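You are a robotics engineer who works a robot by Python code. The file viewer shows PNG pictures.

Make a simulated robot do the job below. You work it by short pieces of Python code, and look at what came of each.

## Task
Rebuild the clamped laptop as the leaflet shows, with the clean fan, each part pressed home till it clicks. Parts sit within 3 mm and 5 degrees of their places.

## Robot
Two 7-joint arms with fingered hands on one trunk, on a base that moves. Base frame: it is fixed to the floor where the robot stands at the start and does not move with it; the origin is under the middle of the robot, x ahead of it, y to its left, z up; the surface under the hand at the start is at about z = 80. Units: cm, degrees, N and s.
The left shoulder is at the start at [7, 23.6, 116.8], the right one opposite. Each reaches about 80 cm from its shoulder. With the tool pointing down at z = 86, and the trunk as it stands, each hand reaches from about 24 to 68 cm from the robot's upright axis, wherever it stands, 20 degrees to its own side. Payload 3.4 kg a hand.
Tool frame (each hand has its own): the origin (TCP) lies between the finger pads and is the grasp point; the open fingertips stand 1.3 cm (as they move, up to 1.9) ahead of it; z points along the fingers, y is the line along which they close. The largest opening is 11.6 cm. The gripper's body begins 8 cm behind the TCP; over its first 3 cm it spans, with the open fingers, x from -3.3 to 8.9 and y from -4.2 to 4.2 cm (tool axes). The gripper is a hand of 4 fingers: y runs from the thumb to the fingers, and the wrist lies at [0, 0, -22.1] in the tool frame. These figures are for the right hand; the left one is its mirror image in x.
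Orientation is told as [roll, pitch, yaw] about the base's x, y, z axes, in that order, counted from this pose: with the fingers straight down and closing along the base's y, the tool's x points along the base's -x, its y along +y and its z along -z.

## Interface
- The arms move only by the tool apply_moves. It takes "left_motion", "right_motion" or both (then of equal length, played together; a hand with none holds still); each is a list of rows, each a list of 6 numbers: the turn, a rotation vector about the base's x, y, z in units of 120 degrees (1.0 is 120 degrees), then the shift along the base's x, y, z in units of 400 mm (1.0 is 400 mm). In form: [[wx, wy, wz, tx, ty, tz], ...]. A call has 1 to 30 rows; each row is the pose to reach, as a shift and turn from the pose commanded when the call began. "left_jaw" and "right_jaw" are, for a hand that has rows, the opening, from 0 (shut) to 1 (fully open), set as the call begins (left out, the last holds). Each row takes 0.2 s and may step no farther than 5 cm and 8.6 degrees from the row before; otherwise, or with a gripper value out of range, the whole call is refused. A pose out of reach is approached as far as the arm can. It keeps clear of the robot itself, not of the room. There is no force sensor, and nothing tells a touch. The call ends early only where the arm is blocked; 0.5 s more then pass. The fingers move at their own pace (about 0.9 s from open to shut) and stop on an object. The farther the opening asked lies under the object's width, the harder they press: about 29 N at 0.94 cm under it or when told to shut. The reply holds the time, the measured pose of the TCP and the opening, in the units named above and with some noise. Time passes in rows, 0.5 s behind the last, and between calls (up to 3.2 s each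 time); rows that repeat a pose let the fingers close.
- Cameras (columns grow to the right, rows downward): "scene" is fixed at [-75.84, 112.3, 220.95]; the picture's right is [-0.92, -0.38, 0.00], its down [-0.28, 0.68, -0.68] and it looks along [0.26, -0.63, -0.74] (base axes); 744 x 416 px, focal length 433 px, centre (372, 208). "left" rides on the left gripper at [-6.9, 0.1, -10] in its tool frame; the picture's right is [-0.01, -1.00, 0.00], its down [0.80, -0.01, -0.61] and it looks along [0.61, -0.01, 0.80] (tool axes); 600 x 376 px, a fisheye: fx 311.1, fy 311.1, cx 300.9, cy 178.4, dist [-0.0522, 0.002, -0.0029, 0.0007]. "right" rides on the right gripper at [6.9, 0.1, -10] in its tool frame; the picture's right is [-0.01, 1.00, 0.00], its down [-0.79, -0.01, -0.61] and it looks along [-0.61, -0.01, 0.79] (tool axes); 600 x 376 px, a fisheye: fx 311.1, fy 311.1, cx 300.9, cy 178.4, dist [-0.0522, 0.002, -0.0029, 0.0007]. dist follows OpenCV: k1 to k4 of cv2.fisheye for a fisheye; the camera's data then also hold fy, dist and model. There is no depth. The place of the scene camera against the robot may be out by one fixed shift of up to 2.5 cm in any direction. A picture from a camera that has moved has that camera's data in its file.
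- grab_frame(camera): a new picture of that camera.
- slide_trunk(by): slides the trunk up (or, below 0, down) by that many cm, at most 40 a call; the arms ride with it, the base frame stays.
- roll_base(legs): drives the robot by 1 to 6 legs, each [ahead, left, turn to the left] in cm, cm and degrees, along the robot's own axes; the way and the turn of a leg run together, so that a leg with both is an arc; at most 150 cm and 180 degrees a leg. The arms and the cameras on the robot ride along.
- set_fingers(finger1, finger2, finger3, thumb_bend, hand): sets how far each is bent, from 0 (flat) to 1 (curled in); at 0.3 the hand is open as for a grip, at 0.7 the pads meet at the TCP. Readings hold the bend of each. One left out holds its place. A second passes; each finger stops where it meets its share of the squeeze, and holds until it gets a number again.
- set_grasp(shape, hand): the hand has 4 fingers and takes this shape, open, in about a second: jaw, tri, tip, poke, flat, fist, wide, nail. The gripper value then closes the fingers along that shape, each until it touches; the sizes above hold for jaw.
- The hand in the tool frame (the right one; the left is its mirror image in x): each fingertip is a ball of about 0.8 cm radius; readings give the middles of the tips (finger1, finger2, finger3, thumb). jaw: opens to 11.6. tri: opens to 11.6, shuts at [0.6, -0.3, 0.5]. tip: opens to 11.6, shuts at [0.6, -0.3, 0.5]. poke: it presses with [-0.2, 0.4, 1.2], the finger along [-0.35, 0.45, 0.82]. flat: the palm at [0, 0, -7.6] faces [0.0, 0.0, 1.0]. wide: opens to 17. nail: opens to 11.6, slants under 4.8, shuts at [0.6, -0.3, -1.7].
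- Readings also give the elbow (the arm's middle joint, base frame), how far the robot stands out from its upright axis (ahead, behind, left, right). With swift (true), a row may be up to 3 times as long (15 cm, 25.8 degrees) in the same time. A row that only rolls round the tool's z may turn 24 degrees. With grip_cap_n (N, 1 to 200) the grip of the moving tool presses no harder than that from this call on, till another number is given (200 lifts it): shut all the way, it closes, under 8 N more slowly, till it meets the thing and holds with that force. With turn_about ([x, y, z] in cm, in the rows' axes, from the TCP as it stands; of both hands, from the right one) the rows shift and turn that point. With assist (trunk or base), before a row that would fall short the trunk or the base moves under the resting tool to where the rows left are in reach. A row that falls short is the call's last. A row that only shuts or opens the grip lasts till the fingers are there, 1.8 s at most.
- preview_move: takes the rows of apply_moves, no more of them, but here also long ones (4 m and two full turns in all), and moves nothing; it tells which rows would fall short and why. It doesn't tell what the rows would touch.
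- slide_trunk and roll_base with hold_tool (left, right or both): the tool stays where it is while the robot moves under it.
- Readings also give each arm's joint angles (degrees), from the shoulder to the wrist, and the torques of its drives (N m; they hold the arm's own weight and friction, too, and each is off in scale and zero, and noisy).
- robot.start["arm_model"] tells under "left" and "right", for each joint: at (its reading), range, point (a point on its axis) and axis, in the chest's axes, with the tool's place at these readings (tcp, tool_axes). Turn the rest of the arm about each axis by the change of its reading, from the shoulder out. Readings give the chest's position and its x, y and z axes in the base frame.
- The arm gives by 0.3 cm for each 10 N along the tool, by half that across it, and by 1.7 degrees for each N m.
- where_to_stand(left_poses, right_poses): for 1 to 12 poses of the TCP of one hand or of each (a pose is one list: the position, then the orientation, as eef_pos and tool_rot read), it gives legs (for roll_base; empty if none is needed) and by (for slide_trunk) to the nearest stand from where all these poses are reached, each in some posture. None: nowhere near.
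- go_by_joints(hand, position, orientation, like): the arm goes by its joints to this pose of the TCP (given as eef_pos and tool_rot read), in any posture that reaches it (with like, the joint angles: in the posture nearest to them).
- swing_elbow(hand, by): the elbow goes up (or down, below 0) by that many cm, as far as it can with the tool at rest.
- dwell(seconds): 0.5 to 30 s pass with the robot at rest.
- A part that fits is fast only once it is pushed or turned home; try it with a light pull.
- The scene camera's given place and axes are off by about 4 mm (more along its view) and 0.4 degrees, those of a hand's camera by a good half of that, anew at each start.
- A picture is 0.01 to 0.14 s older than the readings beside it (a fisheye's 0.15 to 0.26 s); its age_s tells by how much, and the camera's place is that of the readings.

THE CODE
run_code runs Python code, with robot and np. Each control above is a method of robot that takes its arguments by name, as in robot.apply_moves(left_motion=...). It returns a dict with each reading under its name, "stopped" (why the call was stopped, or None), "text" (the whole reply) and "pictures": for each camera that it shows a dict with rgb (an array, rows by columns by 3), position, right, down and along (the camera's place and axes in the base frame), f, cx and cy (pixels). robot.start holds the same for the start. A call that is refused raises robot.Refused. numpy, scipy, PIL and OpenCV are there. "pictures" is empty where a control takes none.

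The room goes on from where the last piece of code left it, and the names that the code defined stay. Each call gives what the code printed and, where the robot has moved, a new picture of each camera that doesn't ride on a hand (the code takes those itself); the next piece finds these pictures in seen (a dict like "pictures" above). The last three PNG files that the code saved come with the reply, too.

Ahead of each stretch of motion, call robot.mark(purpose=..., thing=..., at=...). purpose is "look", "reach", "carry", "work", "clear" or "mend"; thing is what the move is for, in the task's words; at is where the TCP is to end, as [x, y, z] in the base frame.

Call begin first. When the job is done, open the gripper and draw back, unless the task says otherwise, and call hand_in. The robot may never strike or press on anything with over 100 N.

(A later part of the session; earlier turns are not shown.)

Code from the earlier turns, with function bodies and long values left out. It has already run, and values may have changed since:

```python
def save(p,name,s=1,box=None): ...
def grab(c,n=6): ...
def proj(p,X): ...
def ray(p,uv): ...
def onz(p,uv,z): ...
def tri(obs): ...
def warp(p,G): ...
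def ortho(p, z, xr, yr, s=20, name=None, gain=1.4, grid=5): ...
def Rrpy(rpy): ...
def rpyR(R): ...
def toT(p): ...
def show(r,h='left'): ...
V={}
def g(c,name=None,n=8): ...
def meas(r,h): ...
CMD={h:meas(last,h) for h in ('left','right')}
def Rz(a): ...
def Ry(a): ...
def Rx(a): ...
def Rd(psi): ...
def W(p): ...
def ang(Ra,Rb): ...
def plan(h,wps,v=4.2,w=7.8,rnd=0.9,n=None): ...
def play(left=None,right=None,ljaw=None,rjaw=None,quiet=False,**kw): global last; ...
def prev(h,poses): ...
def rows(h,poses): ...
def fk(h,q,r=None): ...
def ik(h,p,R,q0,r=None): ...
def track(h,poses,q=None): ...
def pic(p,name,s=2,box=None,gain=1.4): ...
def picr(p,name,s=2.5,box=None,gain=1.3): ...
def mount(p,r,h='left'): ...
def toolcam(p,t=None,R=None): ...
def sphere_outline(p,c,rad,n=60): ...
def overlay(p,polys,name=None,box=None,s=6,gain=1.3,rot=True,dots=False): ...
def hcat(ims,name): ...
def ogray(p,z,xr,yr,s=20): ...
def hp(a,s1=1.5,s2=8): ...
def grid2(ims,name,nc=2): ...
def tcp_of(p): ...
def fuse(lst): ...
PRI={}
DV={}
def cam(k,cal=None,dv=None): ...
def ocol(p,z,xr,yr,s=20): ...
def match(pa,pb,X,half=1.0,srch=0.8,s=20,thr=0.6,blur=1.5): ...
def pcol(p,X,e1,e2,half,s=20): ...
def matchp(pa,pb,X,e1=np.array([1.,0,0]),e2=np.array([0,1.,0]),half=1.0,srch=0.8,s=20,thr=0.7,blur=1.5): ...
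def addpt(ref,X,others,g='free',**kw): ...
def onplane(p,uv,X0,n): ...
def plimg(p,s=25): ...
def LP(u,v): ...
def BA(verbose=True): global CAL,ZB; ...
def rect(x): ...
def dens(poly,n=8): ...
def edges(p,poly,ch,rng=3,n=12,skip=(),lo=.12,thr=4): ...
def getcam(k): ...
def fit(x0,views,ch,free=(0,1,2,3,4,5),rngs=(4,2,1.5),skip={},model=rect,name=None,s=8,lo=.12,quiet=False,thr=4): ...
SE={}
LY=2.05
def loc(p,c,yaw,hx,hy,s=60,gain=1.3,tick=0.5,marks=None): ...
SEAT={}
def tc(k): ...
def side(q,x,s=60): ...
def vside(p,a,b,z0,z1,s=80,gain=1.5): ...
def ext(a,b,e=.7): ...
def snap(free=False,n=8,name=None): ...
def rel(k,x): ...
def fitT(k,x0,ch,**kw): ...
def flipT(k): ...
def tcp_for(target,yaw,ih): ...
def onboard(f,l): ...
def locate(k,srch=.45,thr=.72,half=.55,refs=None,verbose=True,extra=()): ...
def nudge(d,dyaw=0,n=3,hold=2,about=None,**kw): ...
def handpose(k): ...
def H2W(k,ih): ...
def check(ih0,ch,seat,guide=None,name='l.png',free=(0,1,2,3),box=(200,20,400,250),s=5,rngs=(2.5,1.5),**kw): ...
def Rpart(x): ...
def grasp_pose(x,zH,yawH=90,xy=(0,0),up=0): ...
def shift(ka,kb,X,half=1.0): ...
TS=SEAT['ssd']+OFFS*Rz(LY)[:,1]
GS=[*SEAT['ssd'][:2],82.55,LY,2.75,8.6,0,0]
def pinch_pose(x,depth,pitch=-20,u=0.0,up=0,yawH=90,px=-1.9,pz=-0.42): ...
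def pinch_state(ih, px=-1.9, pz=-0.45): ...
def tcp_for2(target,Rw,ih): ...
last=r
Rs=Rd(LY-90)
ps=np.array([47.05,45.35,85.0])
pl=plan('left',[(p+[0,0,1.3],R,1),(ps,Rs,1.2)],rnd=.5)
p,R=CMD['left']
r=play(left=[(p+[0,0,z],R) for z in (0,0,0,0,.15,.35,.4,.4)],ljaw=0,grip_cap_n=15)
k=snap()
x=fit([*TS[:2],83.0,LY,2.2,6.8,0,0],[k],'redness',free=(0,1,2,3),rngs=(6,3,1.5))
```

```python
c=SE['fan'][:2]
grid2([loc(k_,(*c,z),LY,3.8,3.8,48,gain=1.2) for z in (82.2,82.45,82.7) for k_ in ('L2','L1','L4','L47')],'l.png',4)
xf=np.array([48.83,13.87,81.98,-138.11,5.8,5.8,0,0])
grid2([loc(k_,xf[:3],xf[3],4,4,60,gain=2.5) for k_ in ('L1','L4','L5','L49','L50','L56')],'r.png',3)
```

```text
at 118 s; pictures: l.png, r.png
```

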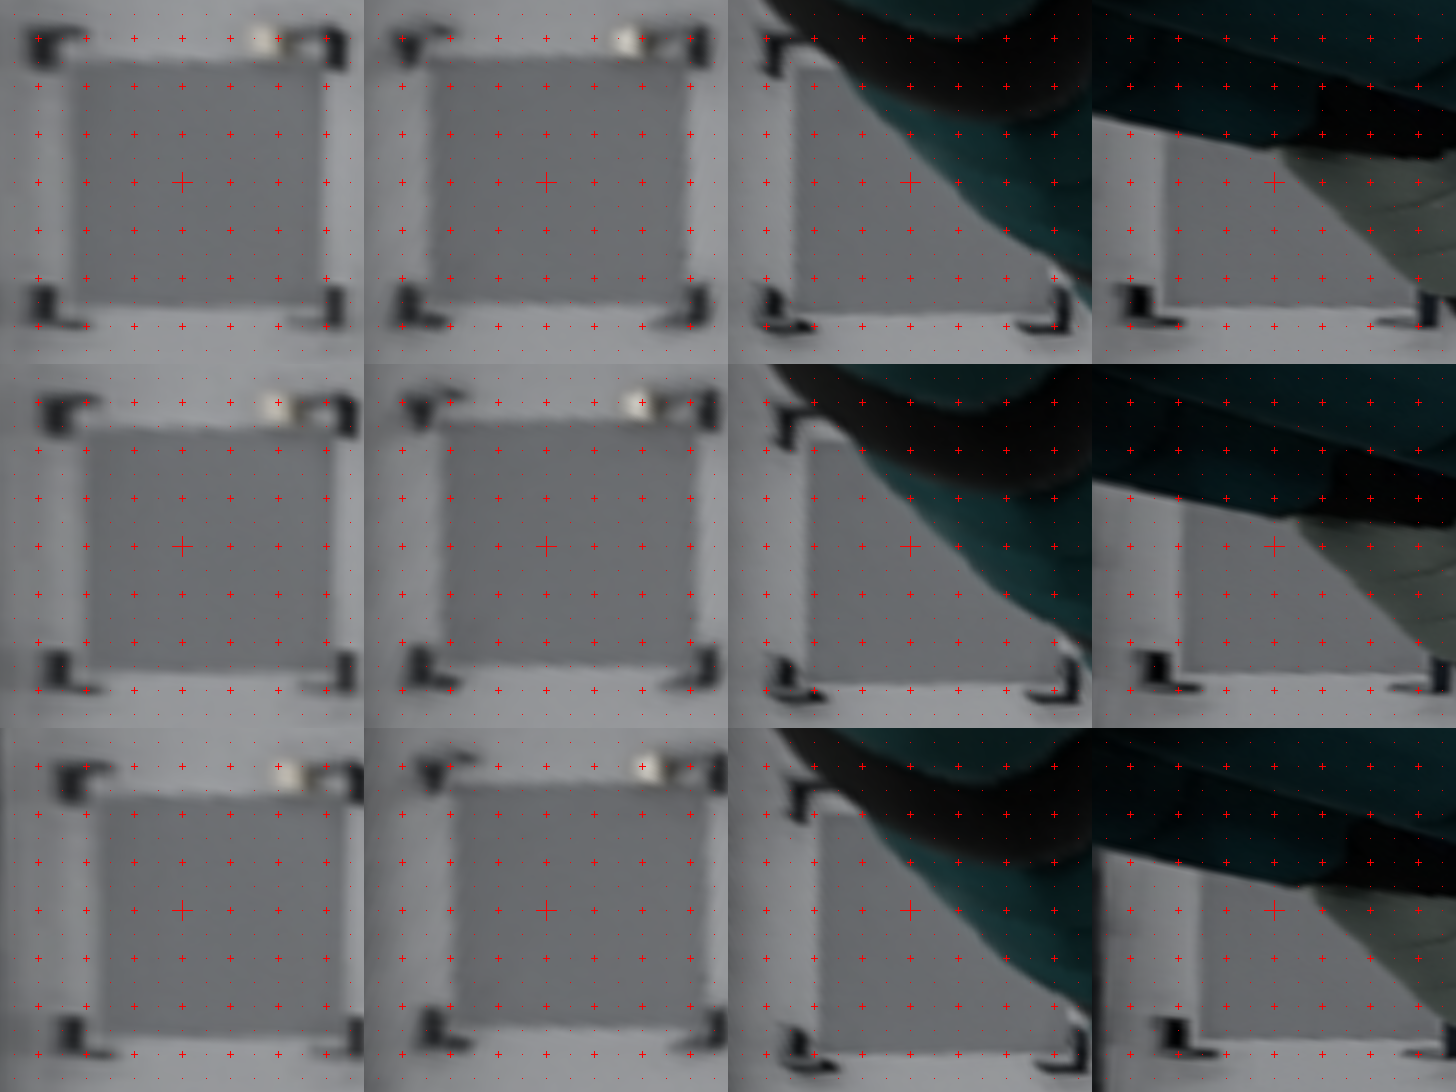

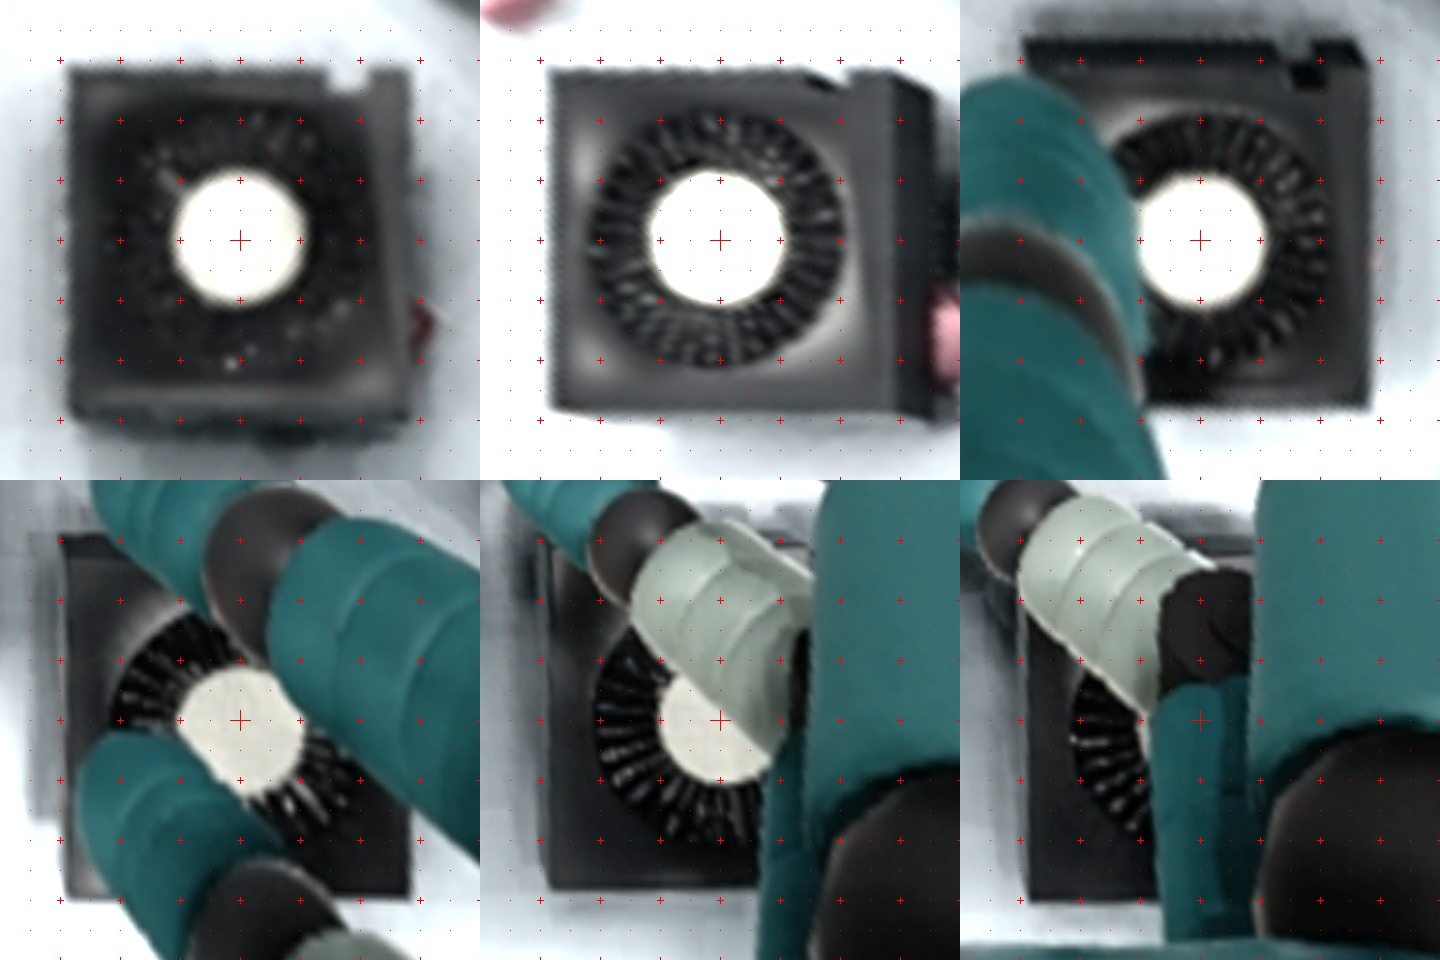

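```python
SEAT['fan']=np.r_[SE['fan'][:2]+0.09*Rz(LY)[:2,0],81.93]
psi=xf[3]-90
pg=np.array([xf[0]+.1,xf[1]-.05,81.98-0.17+0.48]);Rg=Rd(psi)
p,R=CMD['left']
robot.mark(purpose='clear',thing='SSD',at=W(p+[0,0,3]))
r=play(left=[(p+[0,0,-.15],R)],ljaw=3.0/11.6,quiet=True)
robot.mark(purpose='reach',thing='clean fan',at=W(pg))
p,R=CMD['left']
pl=plan('left',[(p+[0,0,3.5],R,2.5),((48,28,88),Rd(-160)),(pg+[0,0,4.5],Rg),(pg+[0,0,2.6],Rg,1.5)])
print(len(pl),track('left',pl))
r=play(left=pl[:3],quiet=True) if False else None
r=play(left=pl+pl[-1:],ljaw=6.8/11.6)
k=snap(name='r.png')
x=fit(xf,[k],'dark',free=(0,1,2,3),rngs=(5,3,1.5),name='l.png',s=4,skip={0:(1,)})
```

```text
23 (array([ 60.4,  53.4, -75.8, 119.8,  70.2, -89.9, -74.1]), np.float64(0.0))
t 124.2 stopped None | posT [48.91 13.72 84.96] rpyT [  0.3   0.  132.1] w 6.75
  q [63.0, 54.4, -78.9, 120.7, 71.3, -88.2, -73.2] tq [11.94, 2.11, 3.86, 2.6, -0.02, 0.07, -0.06] tips [[-1.86, 4.05, 0.57], [1.93, 4.21, 0.47], [1.94, -4.15, 0.46], [-1.9, -4.22, 0.45]]
  err [-0.02 -0.1   0.07] [-0.2  0.2  0.2]
L66 tcp [48.83 13.79 85.  ] [  0.3   0.  132.1] -cmd [-0.1  -0.03  0.11]
[48.9, 13.86, 81.9, -138.05, 5.8, 5.8, 0.0, 0.0] n 32 med 0.14
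at 124 s; pictures: scene, r.png, l.png
```

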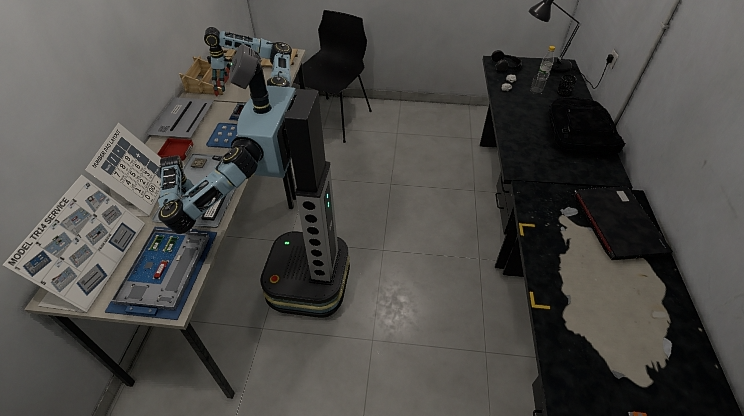

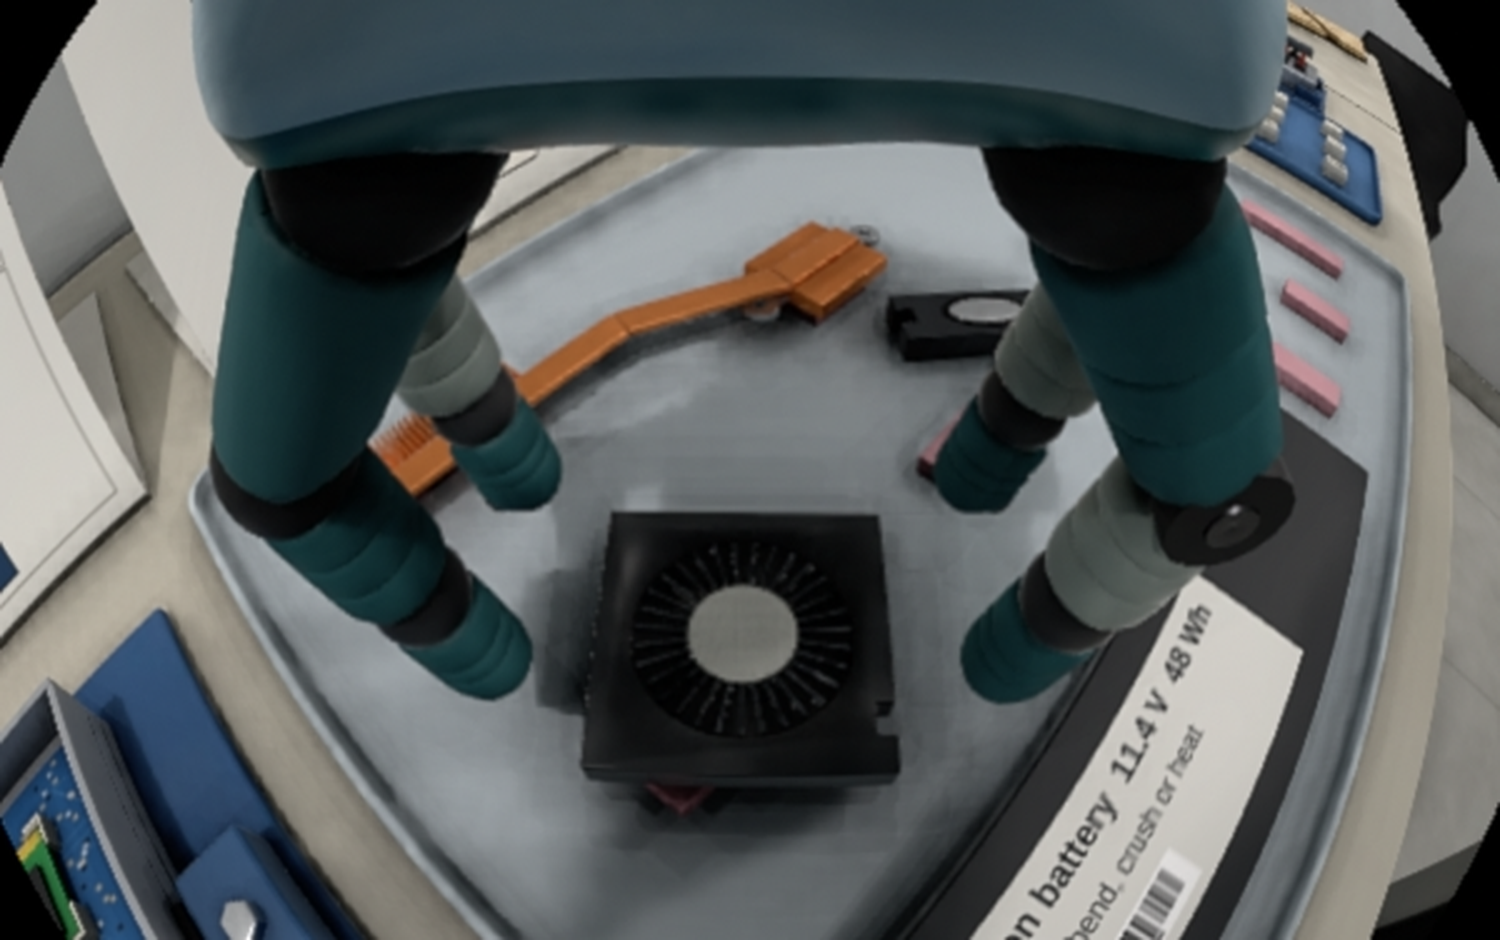

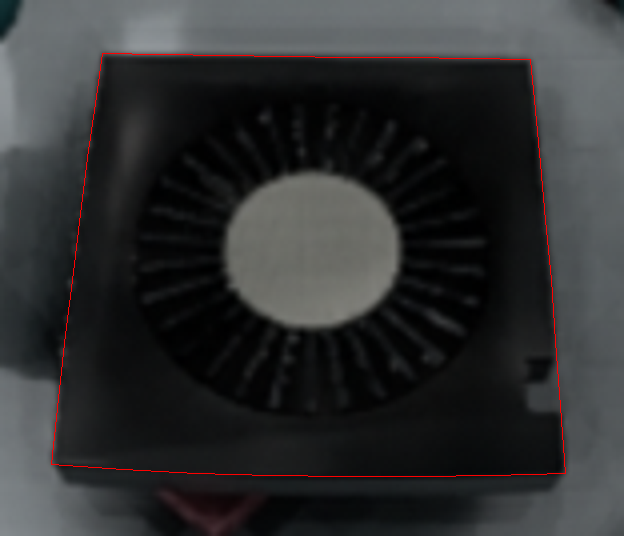

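```python
xf=x.copy();e=PRI[k][0]-CMD['left'][0]
pg=np.array([xf[0]-e[0]*.7,xf[1]-e[1]*.7,82.07]);Rg=Rd(xf[3]-90.1)
pl=plan('left',[(pg+[0,0,.9],Rg,1.3),(pg,Rg,.6)],rnd=.5)
r=play(left=pl+pl[-1:])
k=snap();ih=fitT(k,[0,0,-.26,90,5.8,5.8,0,0],'dark',free=(0,1,2,3),rngs=(5,3,1.5),skip={0:(1,)})
if abs(ih[1])<.3 and ih[2]>-.42:
    r=play(left=[(pg,Rg)]*3,ljaw=0,grip_cap_n=10)
    k=snap(name='r.png');ih=fitT(k,ih,'dark',free=(0,1,2,3),rngs=(4,3,1.5),skip={0:(1,)},name='l.png',s=4)
```

```text
t 125.7 stopped None | posT [48.94 14.05 82.18] rpyT [  0.3   0.  132.1] w 6.75
  q [60.3, 53.6, -80.7, 118.0, 67.9, -85.0, -74.3] tq [12.12, 2.23, 4.02, 2.86, -0.01, 0.02, 0.04] tips [[-1.86, 4.05, 0.57], [1.93, 4.21, 0.47], [1.94, -4.15, 0.46], [-1.9, -4.22, 0.45]]
  err [-0.03  0.17  0.11] [-0.2  0.2  0.2]
L67 tcp [48.99 13.95 82.07] [  0.4  -0.  132.1] -cmd [0.02 0.07 0.  ]
[0.02, 0.14, -0.27, 89.72, 5.8, 5.8, 0.0, 0.0] n 32 med 0.2
t 126.9 stopped None | posT [48.91 14.07 82.18] rpyT [  0.3   0.  132.1] w 5.09
  q [60.3, 53.6, -80.7, 118.1, 67.9, -84.9, -74.2] tq [12.53, 1.62, 3.93, 2.84, 0.07, 0.0, 0.0] tips [[-1.98, 3.26, 0.5], [1.92, 3.54, 0.5], [1.89, -3.36, 0.56], [-1.91, -3.27, 0.38]]
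  err [-0.06  0.19  0.11] [-0.2  0.2  0.2]
L68 tcp [48.96 13.96 82.08] [  0.4  -0.  132.1] -cmd [-0.01  0.08  0.01]
[0.04, 0.08, -0.21, 90.68, 5.8, 5.8, 0.0, 0.0] n 21 med 0.01
at 127 s; pictures: scene, r.png, l.png
```

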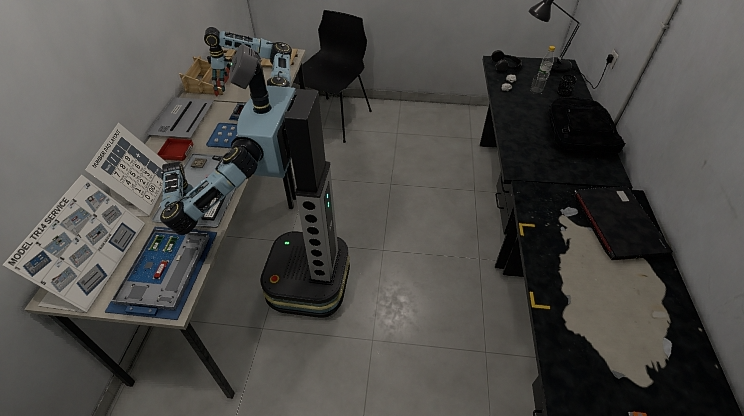

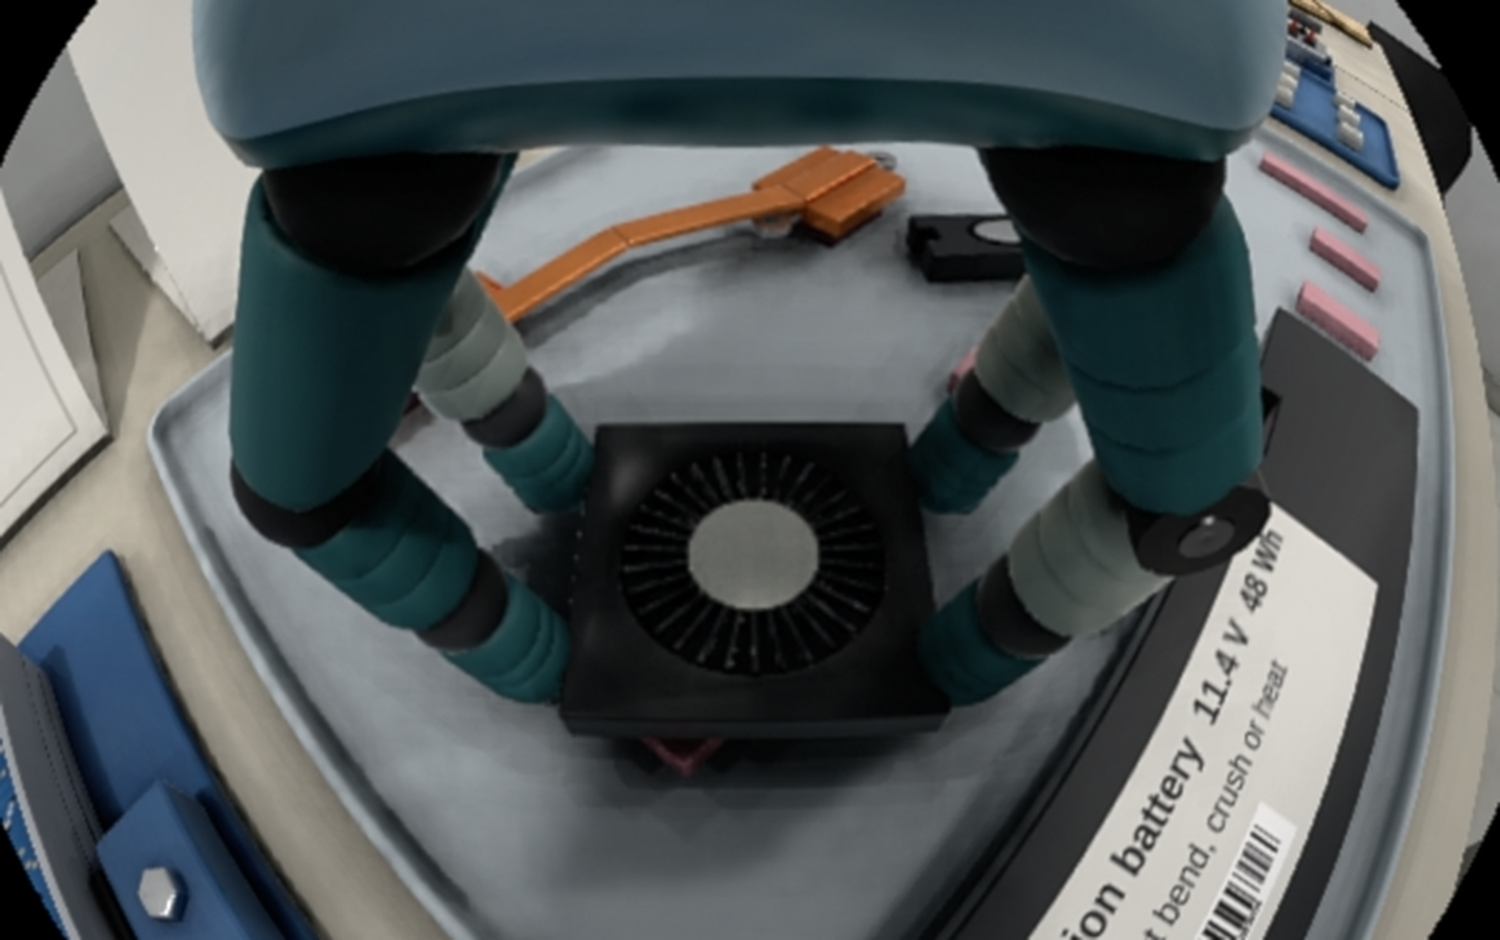

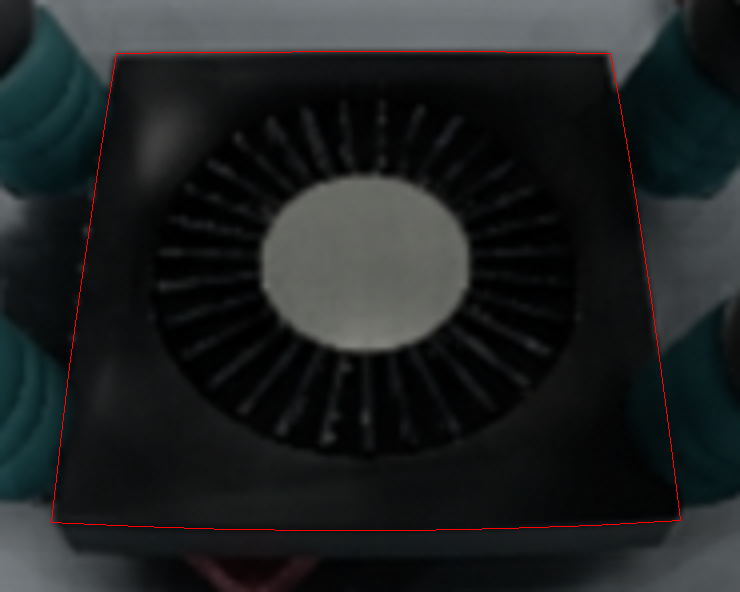

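```python
k=snap(name='a.png');print(show(last))
p0,R0=CMD['left']
pf,Rf=tcp_for(np.r_[SEAT['fan'][:2],81.93+0.85+1.6],LY,ih)
print(pf,rpyR(Rf))
path=plan('left',[(p0+[0,0,4],R0),(np.array([49.5,35,89.]),Rd(-160)),(pf+[0,0,2],Rf),(pf,Rf)])
print(len(path),track('left',path))
loc('L2',np.r_[SEAT['fan'][:2],82.25],LY,4.5,4.5,s=60,gain=2).save('b.png')
print([ (kk,np.round(PRI[kk][0],1)) for kk in PRI if PRI[kk][0][1]>40])
```

```text
L69 tcp [48.96 13.96 82.08] [  0.4  -0.  132.1] -cmd [-0.01  0.08  0.01]
t 126.9 stopped None | posT [48.91 14.07 82.18] rpyT [  0.3   0.  132.1] w 5.09
  q [60.3, 53.6, -80.7, 118.1, 67.9, -84.9, -74.2] tq [12.53, 1.62, 3.93, 2.84, 0.07, 0.0, 0.0] tips [[-1.98, 3.26, 0.5], [1.92, 3.54, 0.5], [1.89, -3.36, 0.56], [-1.91, -3.27, 0.38]]
None
[51.08263561 55.78437857 84.59025377] [  0.           0.         -88.62800227]
22 (array([ 59.6,  81.2, -73.1,  68.6,  90.8, -76.1, -12.3]), np.float64(0.0))
[('L3', array([ 67. ,  44.1, 103.2])), ('L47', array([46.9, 45.3, 84.7])), ('L57', array([46.5, 43.5, 85. ])), ('L58', array([46.7, 43.5, 84.5])), ('L59', array([46.7, 43.5, 84.5])), ('L60', array([46.4, 43.8, 84.3])), ('L61', array([46.4, 43.7, 83.9])), ('L62', array([46.5, 43.6, 83.9])), ('L63', array([46.6, 43.7, 83.9])), ('L64', array([46.9, 45.4, 84.3])), ('L65', array([46.8, 45.3, 83.6]))]
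at 127 s; pictures: a.png, b.png
```

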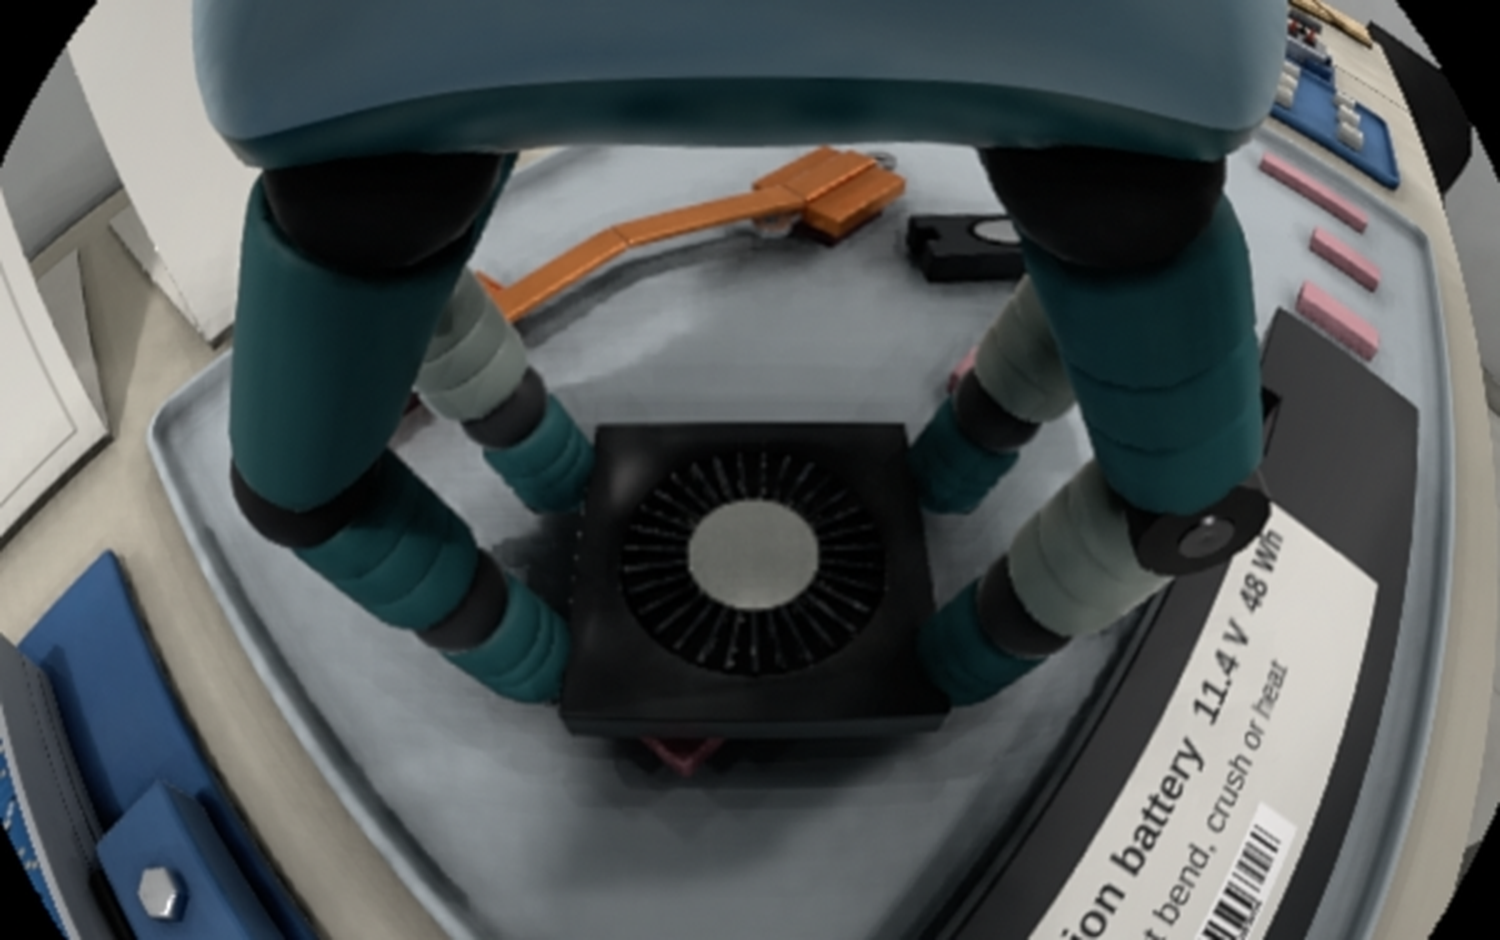

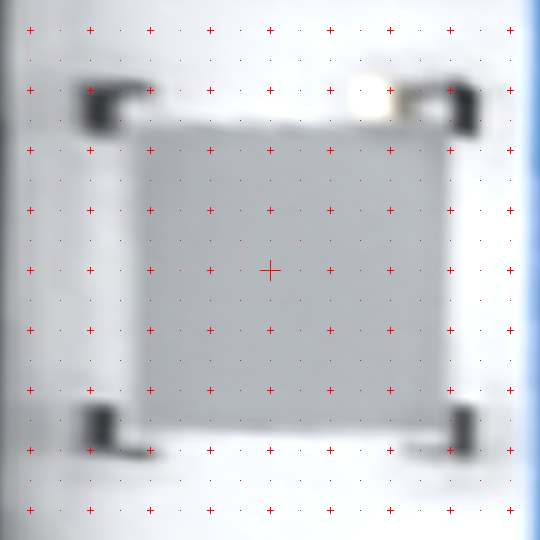

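```python
robot.mark(purpose='carry',thing='clean fan',at=W(np.r_[SEAT['fan'][:2],83.0]))
p0,R0=CMD['left']
pp=plan('left',[(p0+[0,0,1],R0,1.0),(p0+[0,0,3.5],R0,2.0)])
play(left=pp+[pp[-1]])
k=snap(name='a.png')
ih=fitT(k,ih,'dark',free=(0,1,2,3),rngs=(3,1.5),skip={0:(1,)},name='b.png',s=5)
```

```text
t 128.3 stopped None | posT [48.73 13.91 85.64] rpyT [3.000e-01 1.000e-01 1.321e+02] w 5.09
  q [63.2, 54.6, -77.8, 121.2, 71.9, -89.1, -73.1] tq [13.18, 0.89, 3.72, 2.01, 0.13, -0.09, -0.07] tips [[-1.98, 3.26, 0.5], [1.92, 3.54, 0.5], [1.89, -3.36, 0.56], [-1.91, -3.27, 0.38]]
  err [-0.24  0.03  0.07] [-0.3  0.2  0.2]
L70 tcp [48.82 13.88 85.64] [3.000e-01 1.000e-01 1.321e+02] -cmd [-0.15  0.    0.07]
[0.07, 0.08, -0.18, 90.8, 5.8, 5.8, 0.0, 0.0] n 24 med 0.04
at 128 s; pictures: scene, a.png, b.png
```

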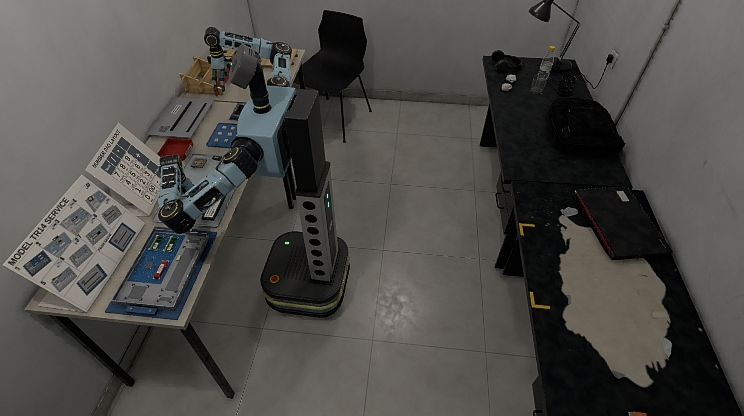

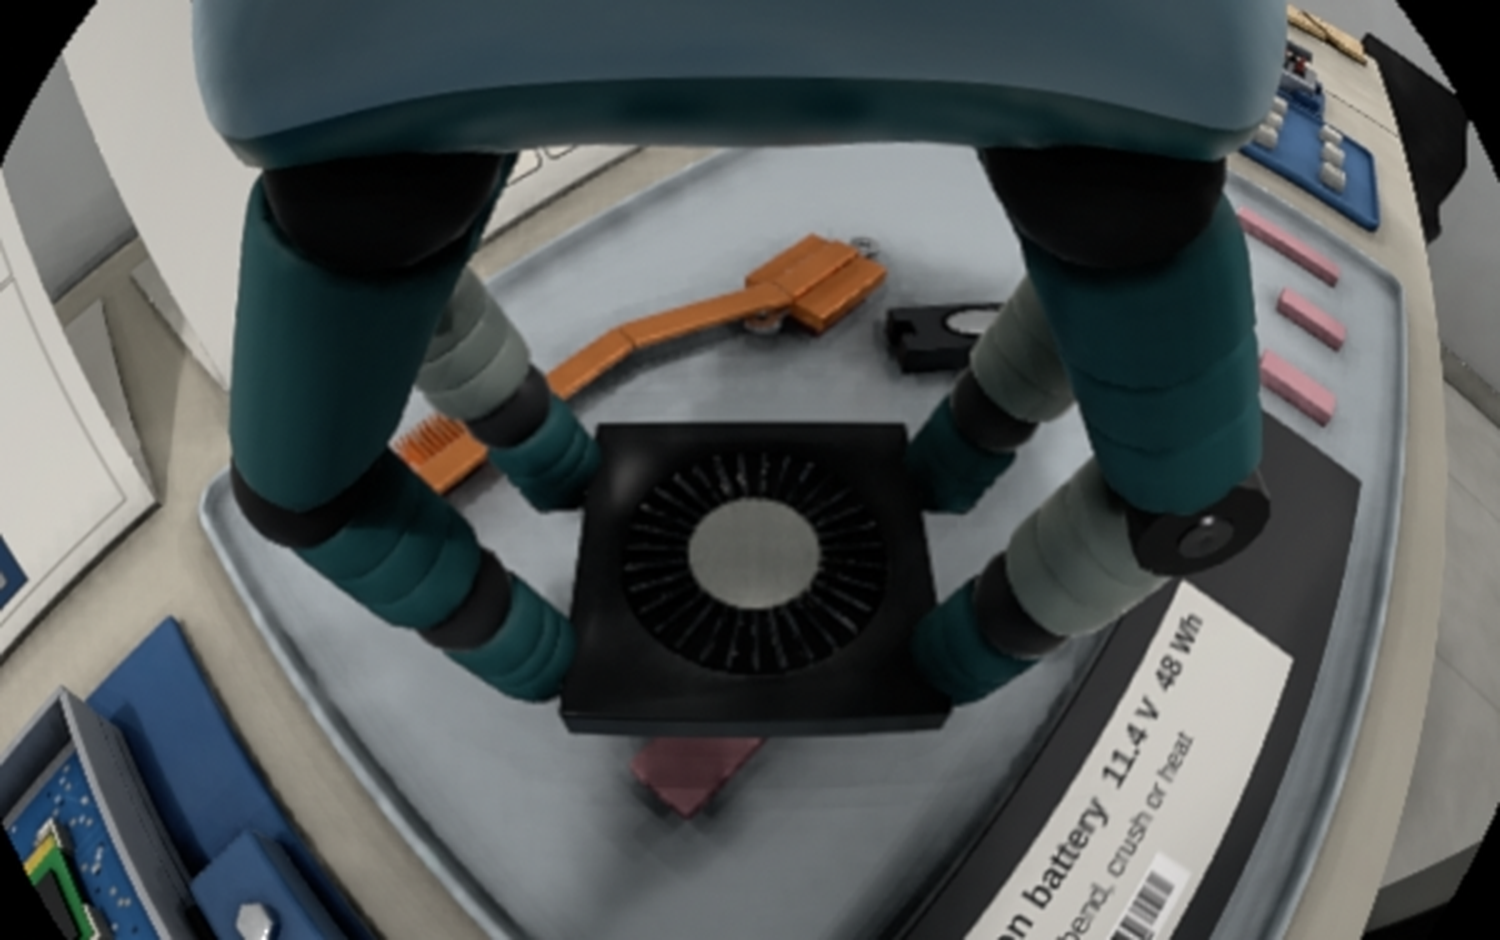

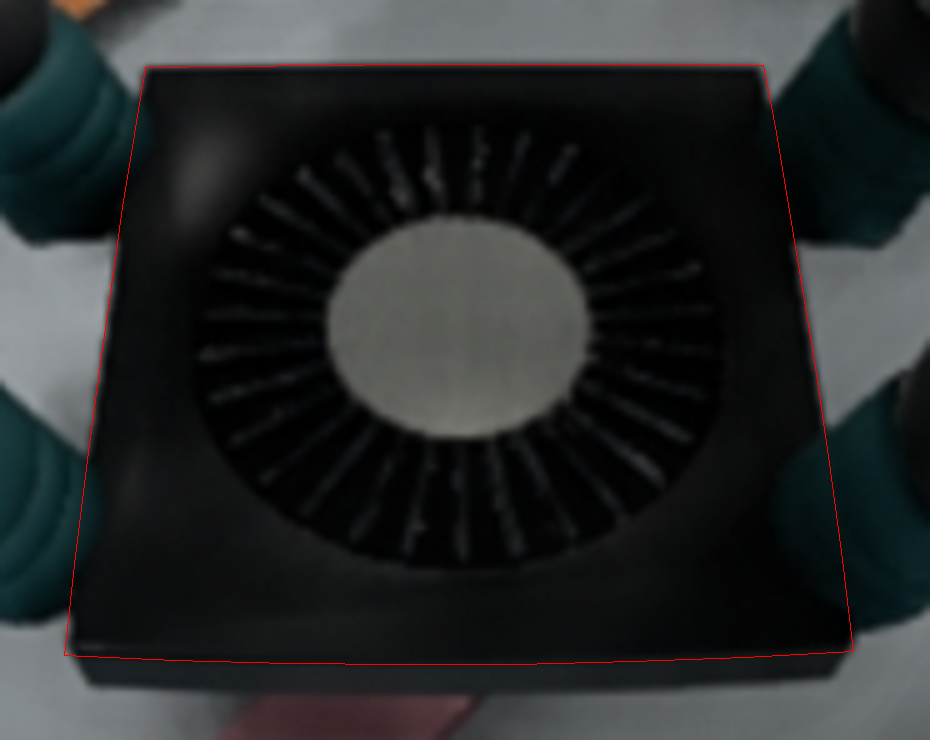

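```python
pf,Rf=tcp_for(np.r_[SEAT['fan'][:2],81.93+0.85+1.2],LY,ih);pf=pf+[0.1,-0.22,0]
path=plan('left',[(np.array([49.2,24,88.5]),Rd(-185)),(np.array([50.2,42,88.5]),Rd(-125)),(pf+[0,0,2.5],Rf),(pf,Rf,1.5)],w=7.0)
print(len(path),track('left',path))
play(left=path+[path[-1]]*2)
guide=np.r_[SEAT['fan'][:2],82.28,LY,6.3,6.3,0,0]
k,ih,x=check(ih,'dark',SEAT['fan'],guide,skip={0:(1,)},box=(180,20,420,250),s=4)
picr(V[k],'a.png')
```

```text
24 (array([ 58.4,  80.8, -72.3,  68.5,  90.5, -75.6, -12.2]), np.float64(0.0))
t 134.3 stopped None | posT [51.19 55.68 84.2 ] rpyT [ -0.1   0.  -88.7] w 5.09
  q [54.9, 81.4, -68.3, 69.8, 89.9, -76.0, -11.6] tq [9.65, 6.5, 4.36, 0.35, 0.01, -0.02, 0.05] tips [[-1.98, 3.26, 0.5], [1.92, 3.54, 0.5], [1.89, -3.36, 0.56], [-1.91, -3.27, 0.38]]
  err [0.02 0.09 0.04] [-0.   0.1  0.1]
L71 tcp [51.09 55.64 84.22] [  0.   -0.  -88.7] -cmd [-0.09  0.05  0.06]
L71 located 3 inl 3 med 0.33 dv [-0.06  0.04 -0.05  0.01  0.02 -0.  ] tcp-cmd [-0.15  0.1   0.01]
[-0.03, 0.11, -0.18, 89.98, 5.8, 5.8, 0.0, 0.0] n 13 med 0.12
  part [51.14, 55.72, 84.0, 1.24, 5.8, 5.8, -0.02, 0.01] off seat [-0.02 -0.02  2.07] dyaw -0.81
at 134 s; pictures: scene, l.png, a.png
```

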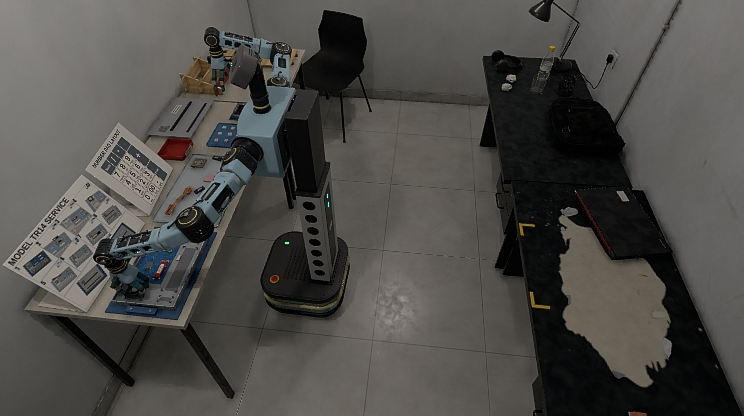

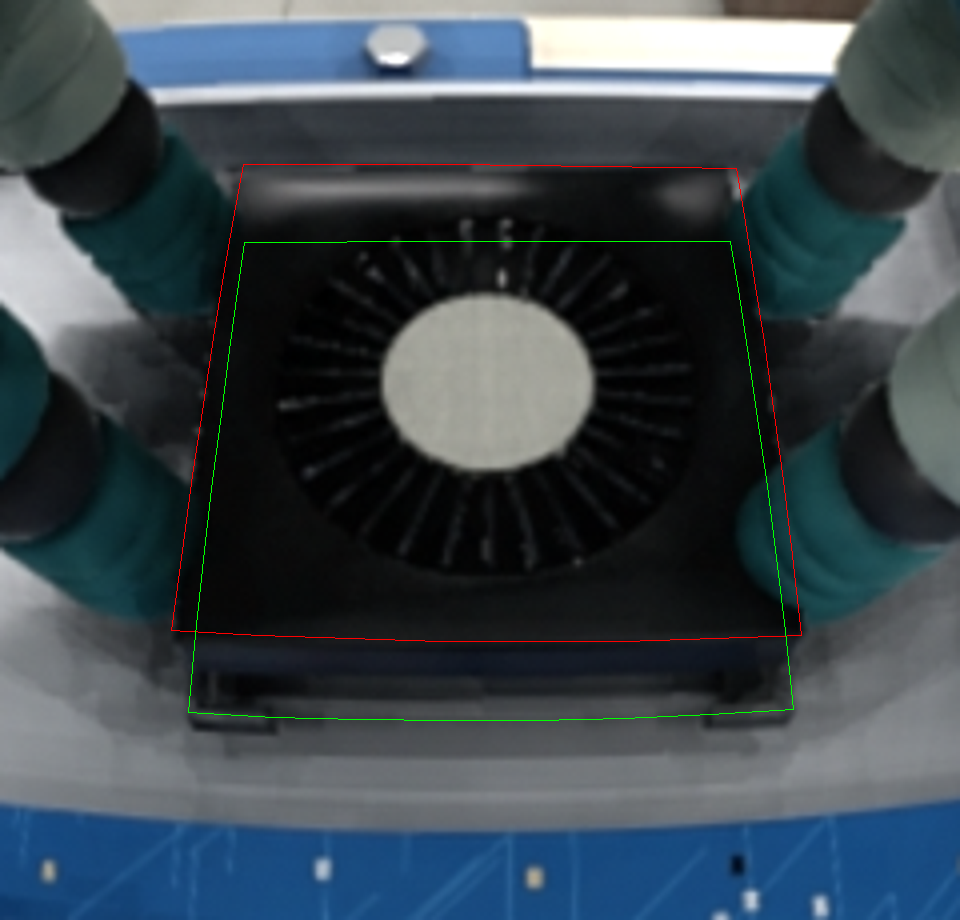

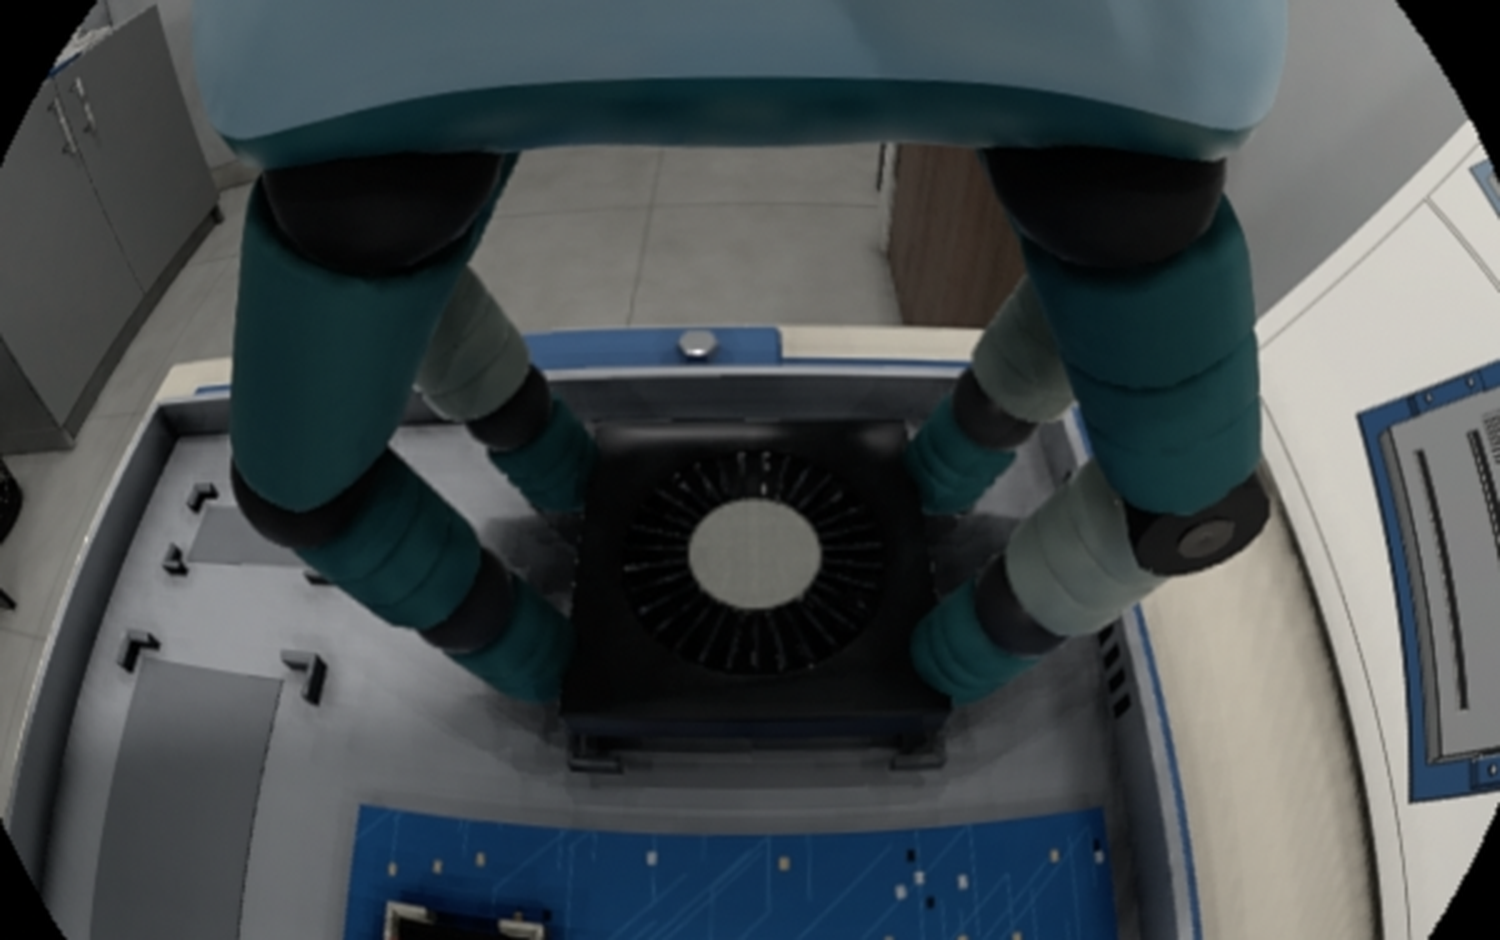

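```python
ih=np.array([0.06,0.08,-0.18,90.75,5.8,5.8,0,0]);x=H2W(k,ih);print(np.round(x,2),x[:2]-SEAT['fan'][:2])
d=Rz(LY).T@np.r_[x[:2]-SEAT['fan'][:2],0]
a=loc(k,np.r_[SEAT['fan'][:2],82.28],LY,4.2,4.2,s=90,gain=3.5,marks=[(d[0]-2.9,d[0]+2.9,d[1]-2.9,d[1]+2.9)])
b=loc(k,np.r_[SEAT['fan'][:2],81.93],LY,4.2,4.2,s=90,gain=3.5,marks=[(d[0]-2.9,d[0]+2.9,d[1]-2.9,d[1]+2.9)])
hcat([a,b],'a.png')
```

```text
[ 5.111e+01  5.563e+01  8.400e+01  2.010e+00  5.800e+00  5.800e+00
 -2.000e-02  1.000e-02] [-0.05354994 -0.11609523]
at 134 s; pictures: a.png
```

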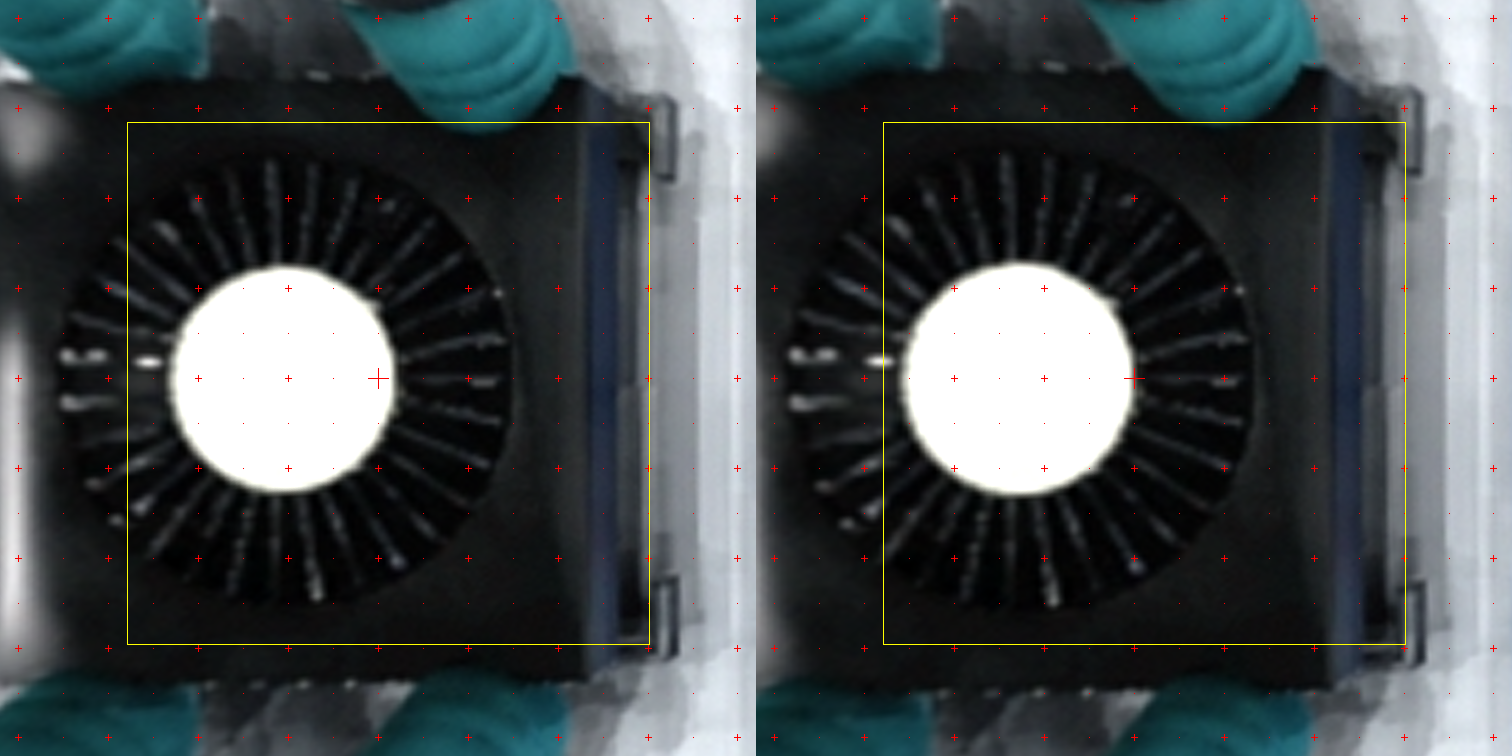

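```python
nudge([0.1,0.08,-0.62],n=4,hold=2)
prevk=k;k=snap();DV[k]=DV[prevk].copy();locate(k)
x=H2W(k,ih);print(np.round(x,2),x[:2]-SEAT['fan'][:2])
d=Rz(LY).T@np.r_[x[:2]-SEAT['fan'][:2],0]
a=loc(k,np.r_[SEAT['fan'][:2],82.28],LY,4.2,4.2,s=90,gain=3.5,marks=[(d[0]-2.9,d[0]+2.9,d[1]-2.9,d[1]+2.9)])
a.save('a.png');picr(V[k],'b.png',s=6,box=(190,40,410,230),gain=3)
```

```text
t 135.6 stopped None | posT [51.29 55.67 83.65] rpyT [ -0.1   0.  -88.7] w 5.09
  q [54.5, 80.6, -68.4, 68.6, 89.9, -75.4, -12.1] tq [9.4, 6.77, 4.17, 0.53, 0.08, -0.04, -0.05] tips [[-1.98, 3.26, 0.5], [1.92, 3.54, 0.5], [1.89, -3.36, 0.56], [-1.91, -3.27, 0.38]]
  err [ 0.02 -0.    0.11] [-0.   0.1  0.1]
L72 tcp [51.27 55.68 83.64] [ -0.1   0.  -88.7] -cmd [-0.    0.01  0.09]
L72 located 2 inl 2 med 0.38 dv [-0.03  0.02 -0.03  0.01  0.01  0.  ] tcp-cmd [-0.04  0.03  0.06]
[5.132e+01 5.564e+01 8.343e+01 2.020e+00 5.800e+00 5.800e+00 1.000e-02
 8.000e-02] [ 0.15803631 -0.10399173]
at 136 s; pictures: scene, a.png, b.png
```

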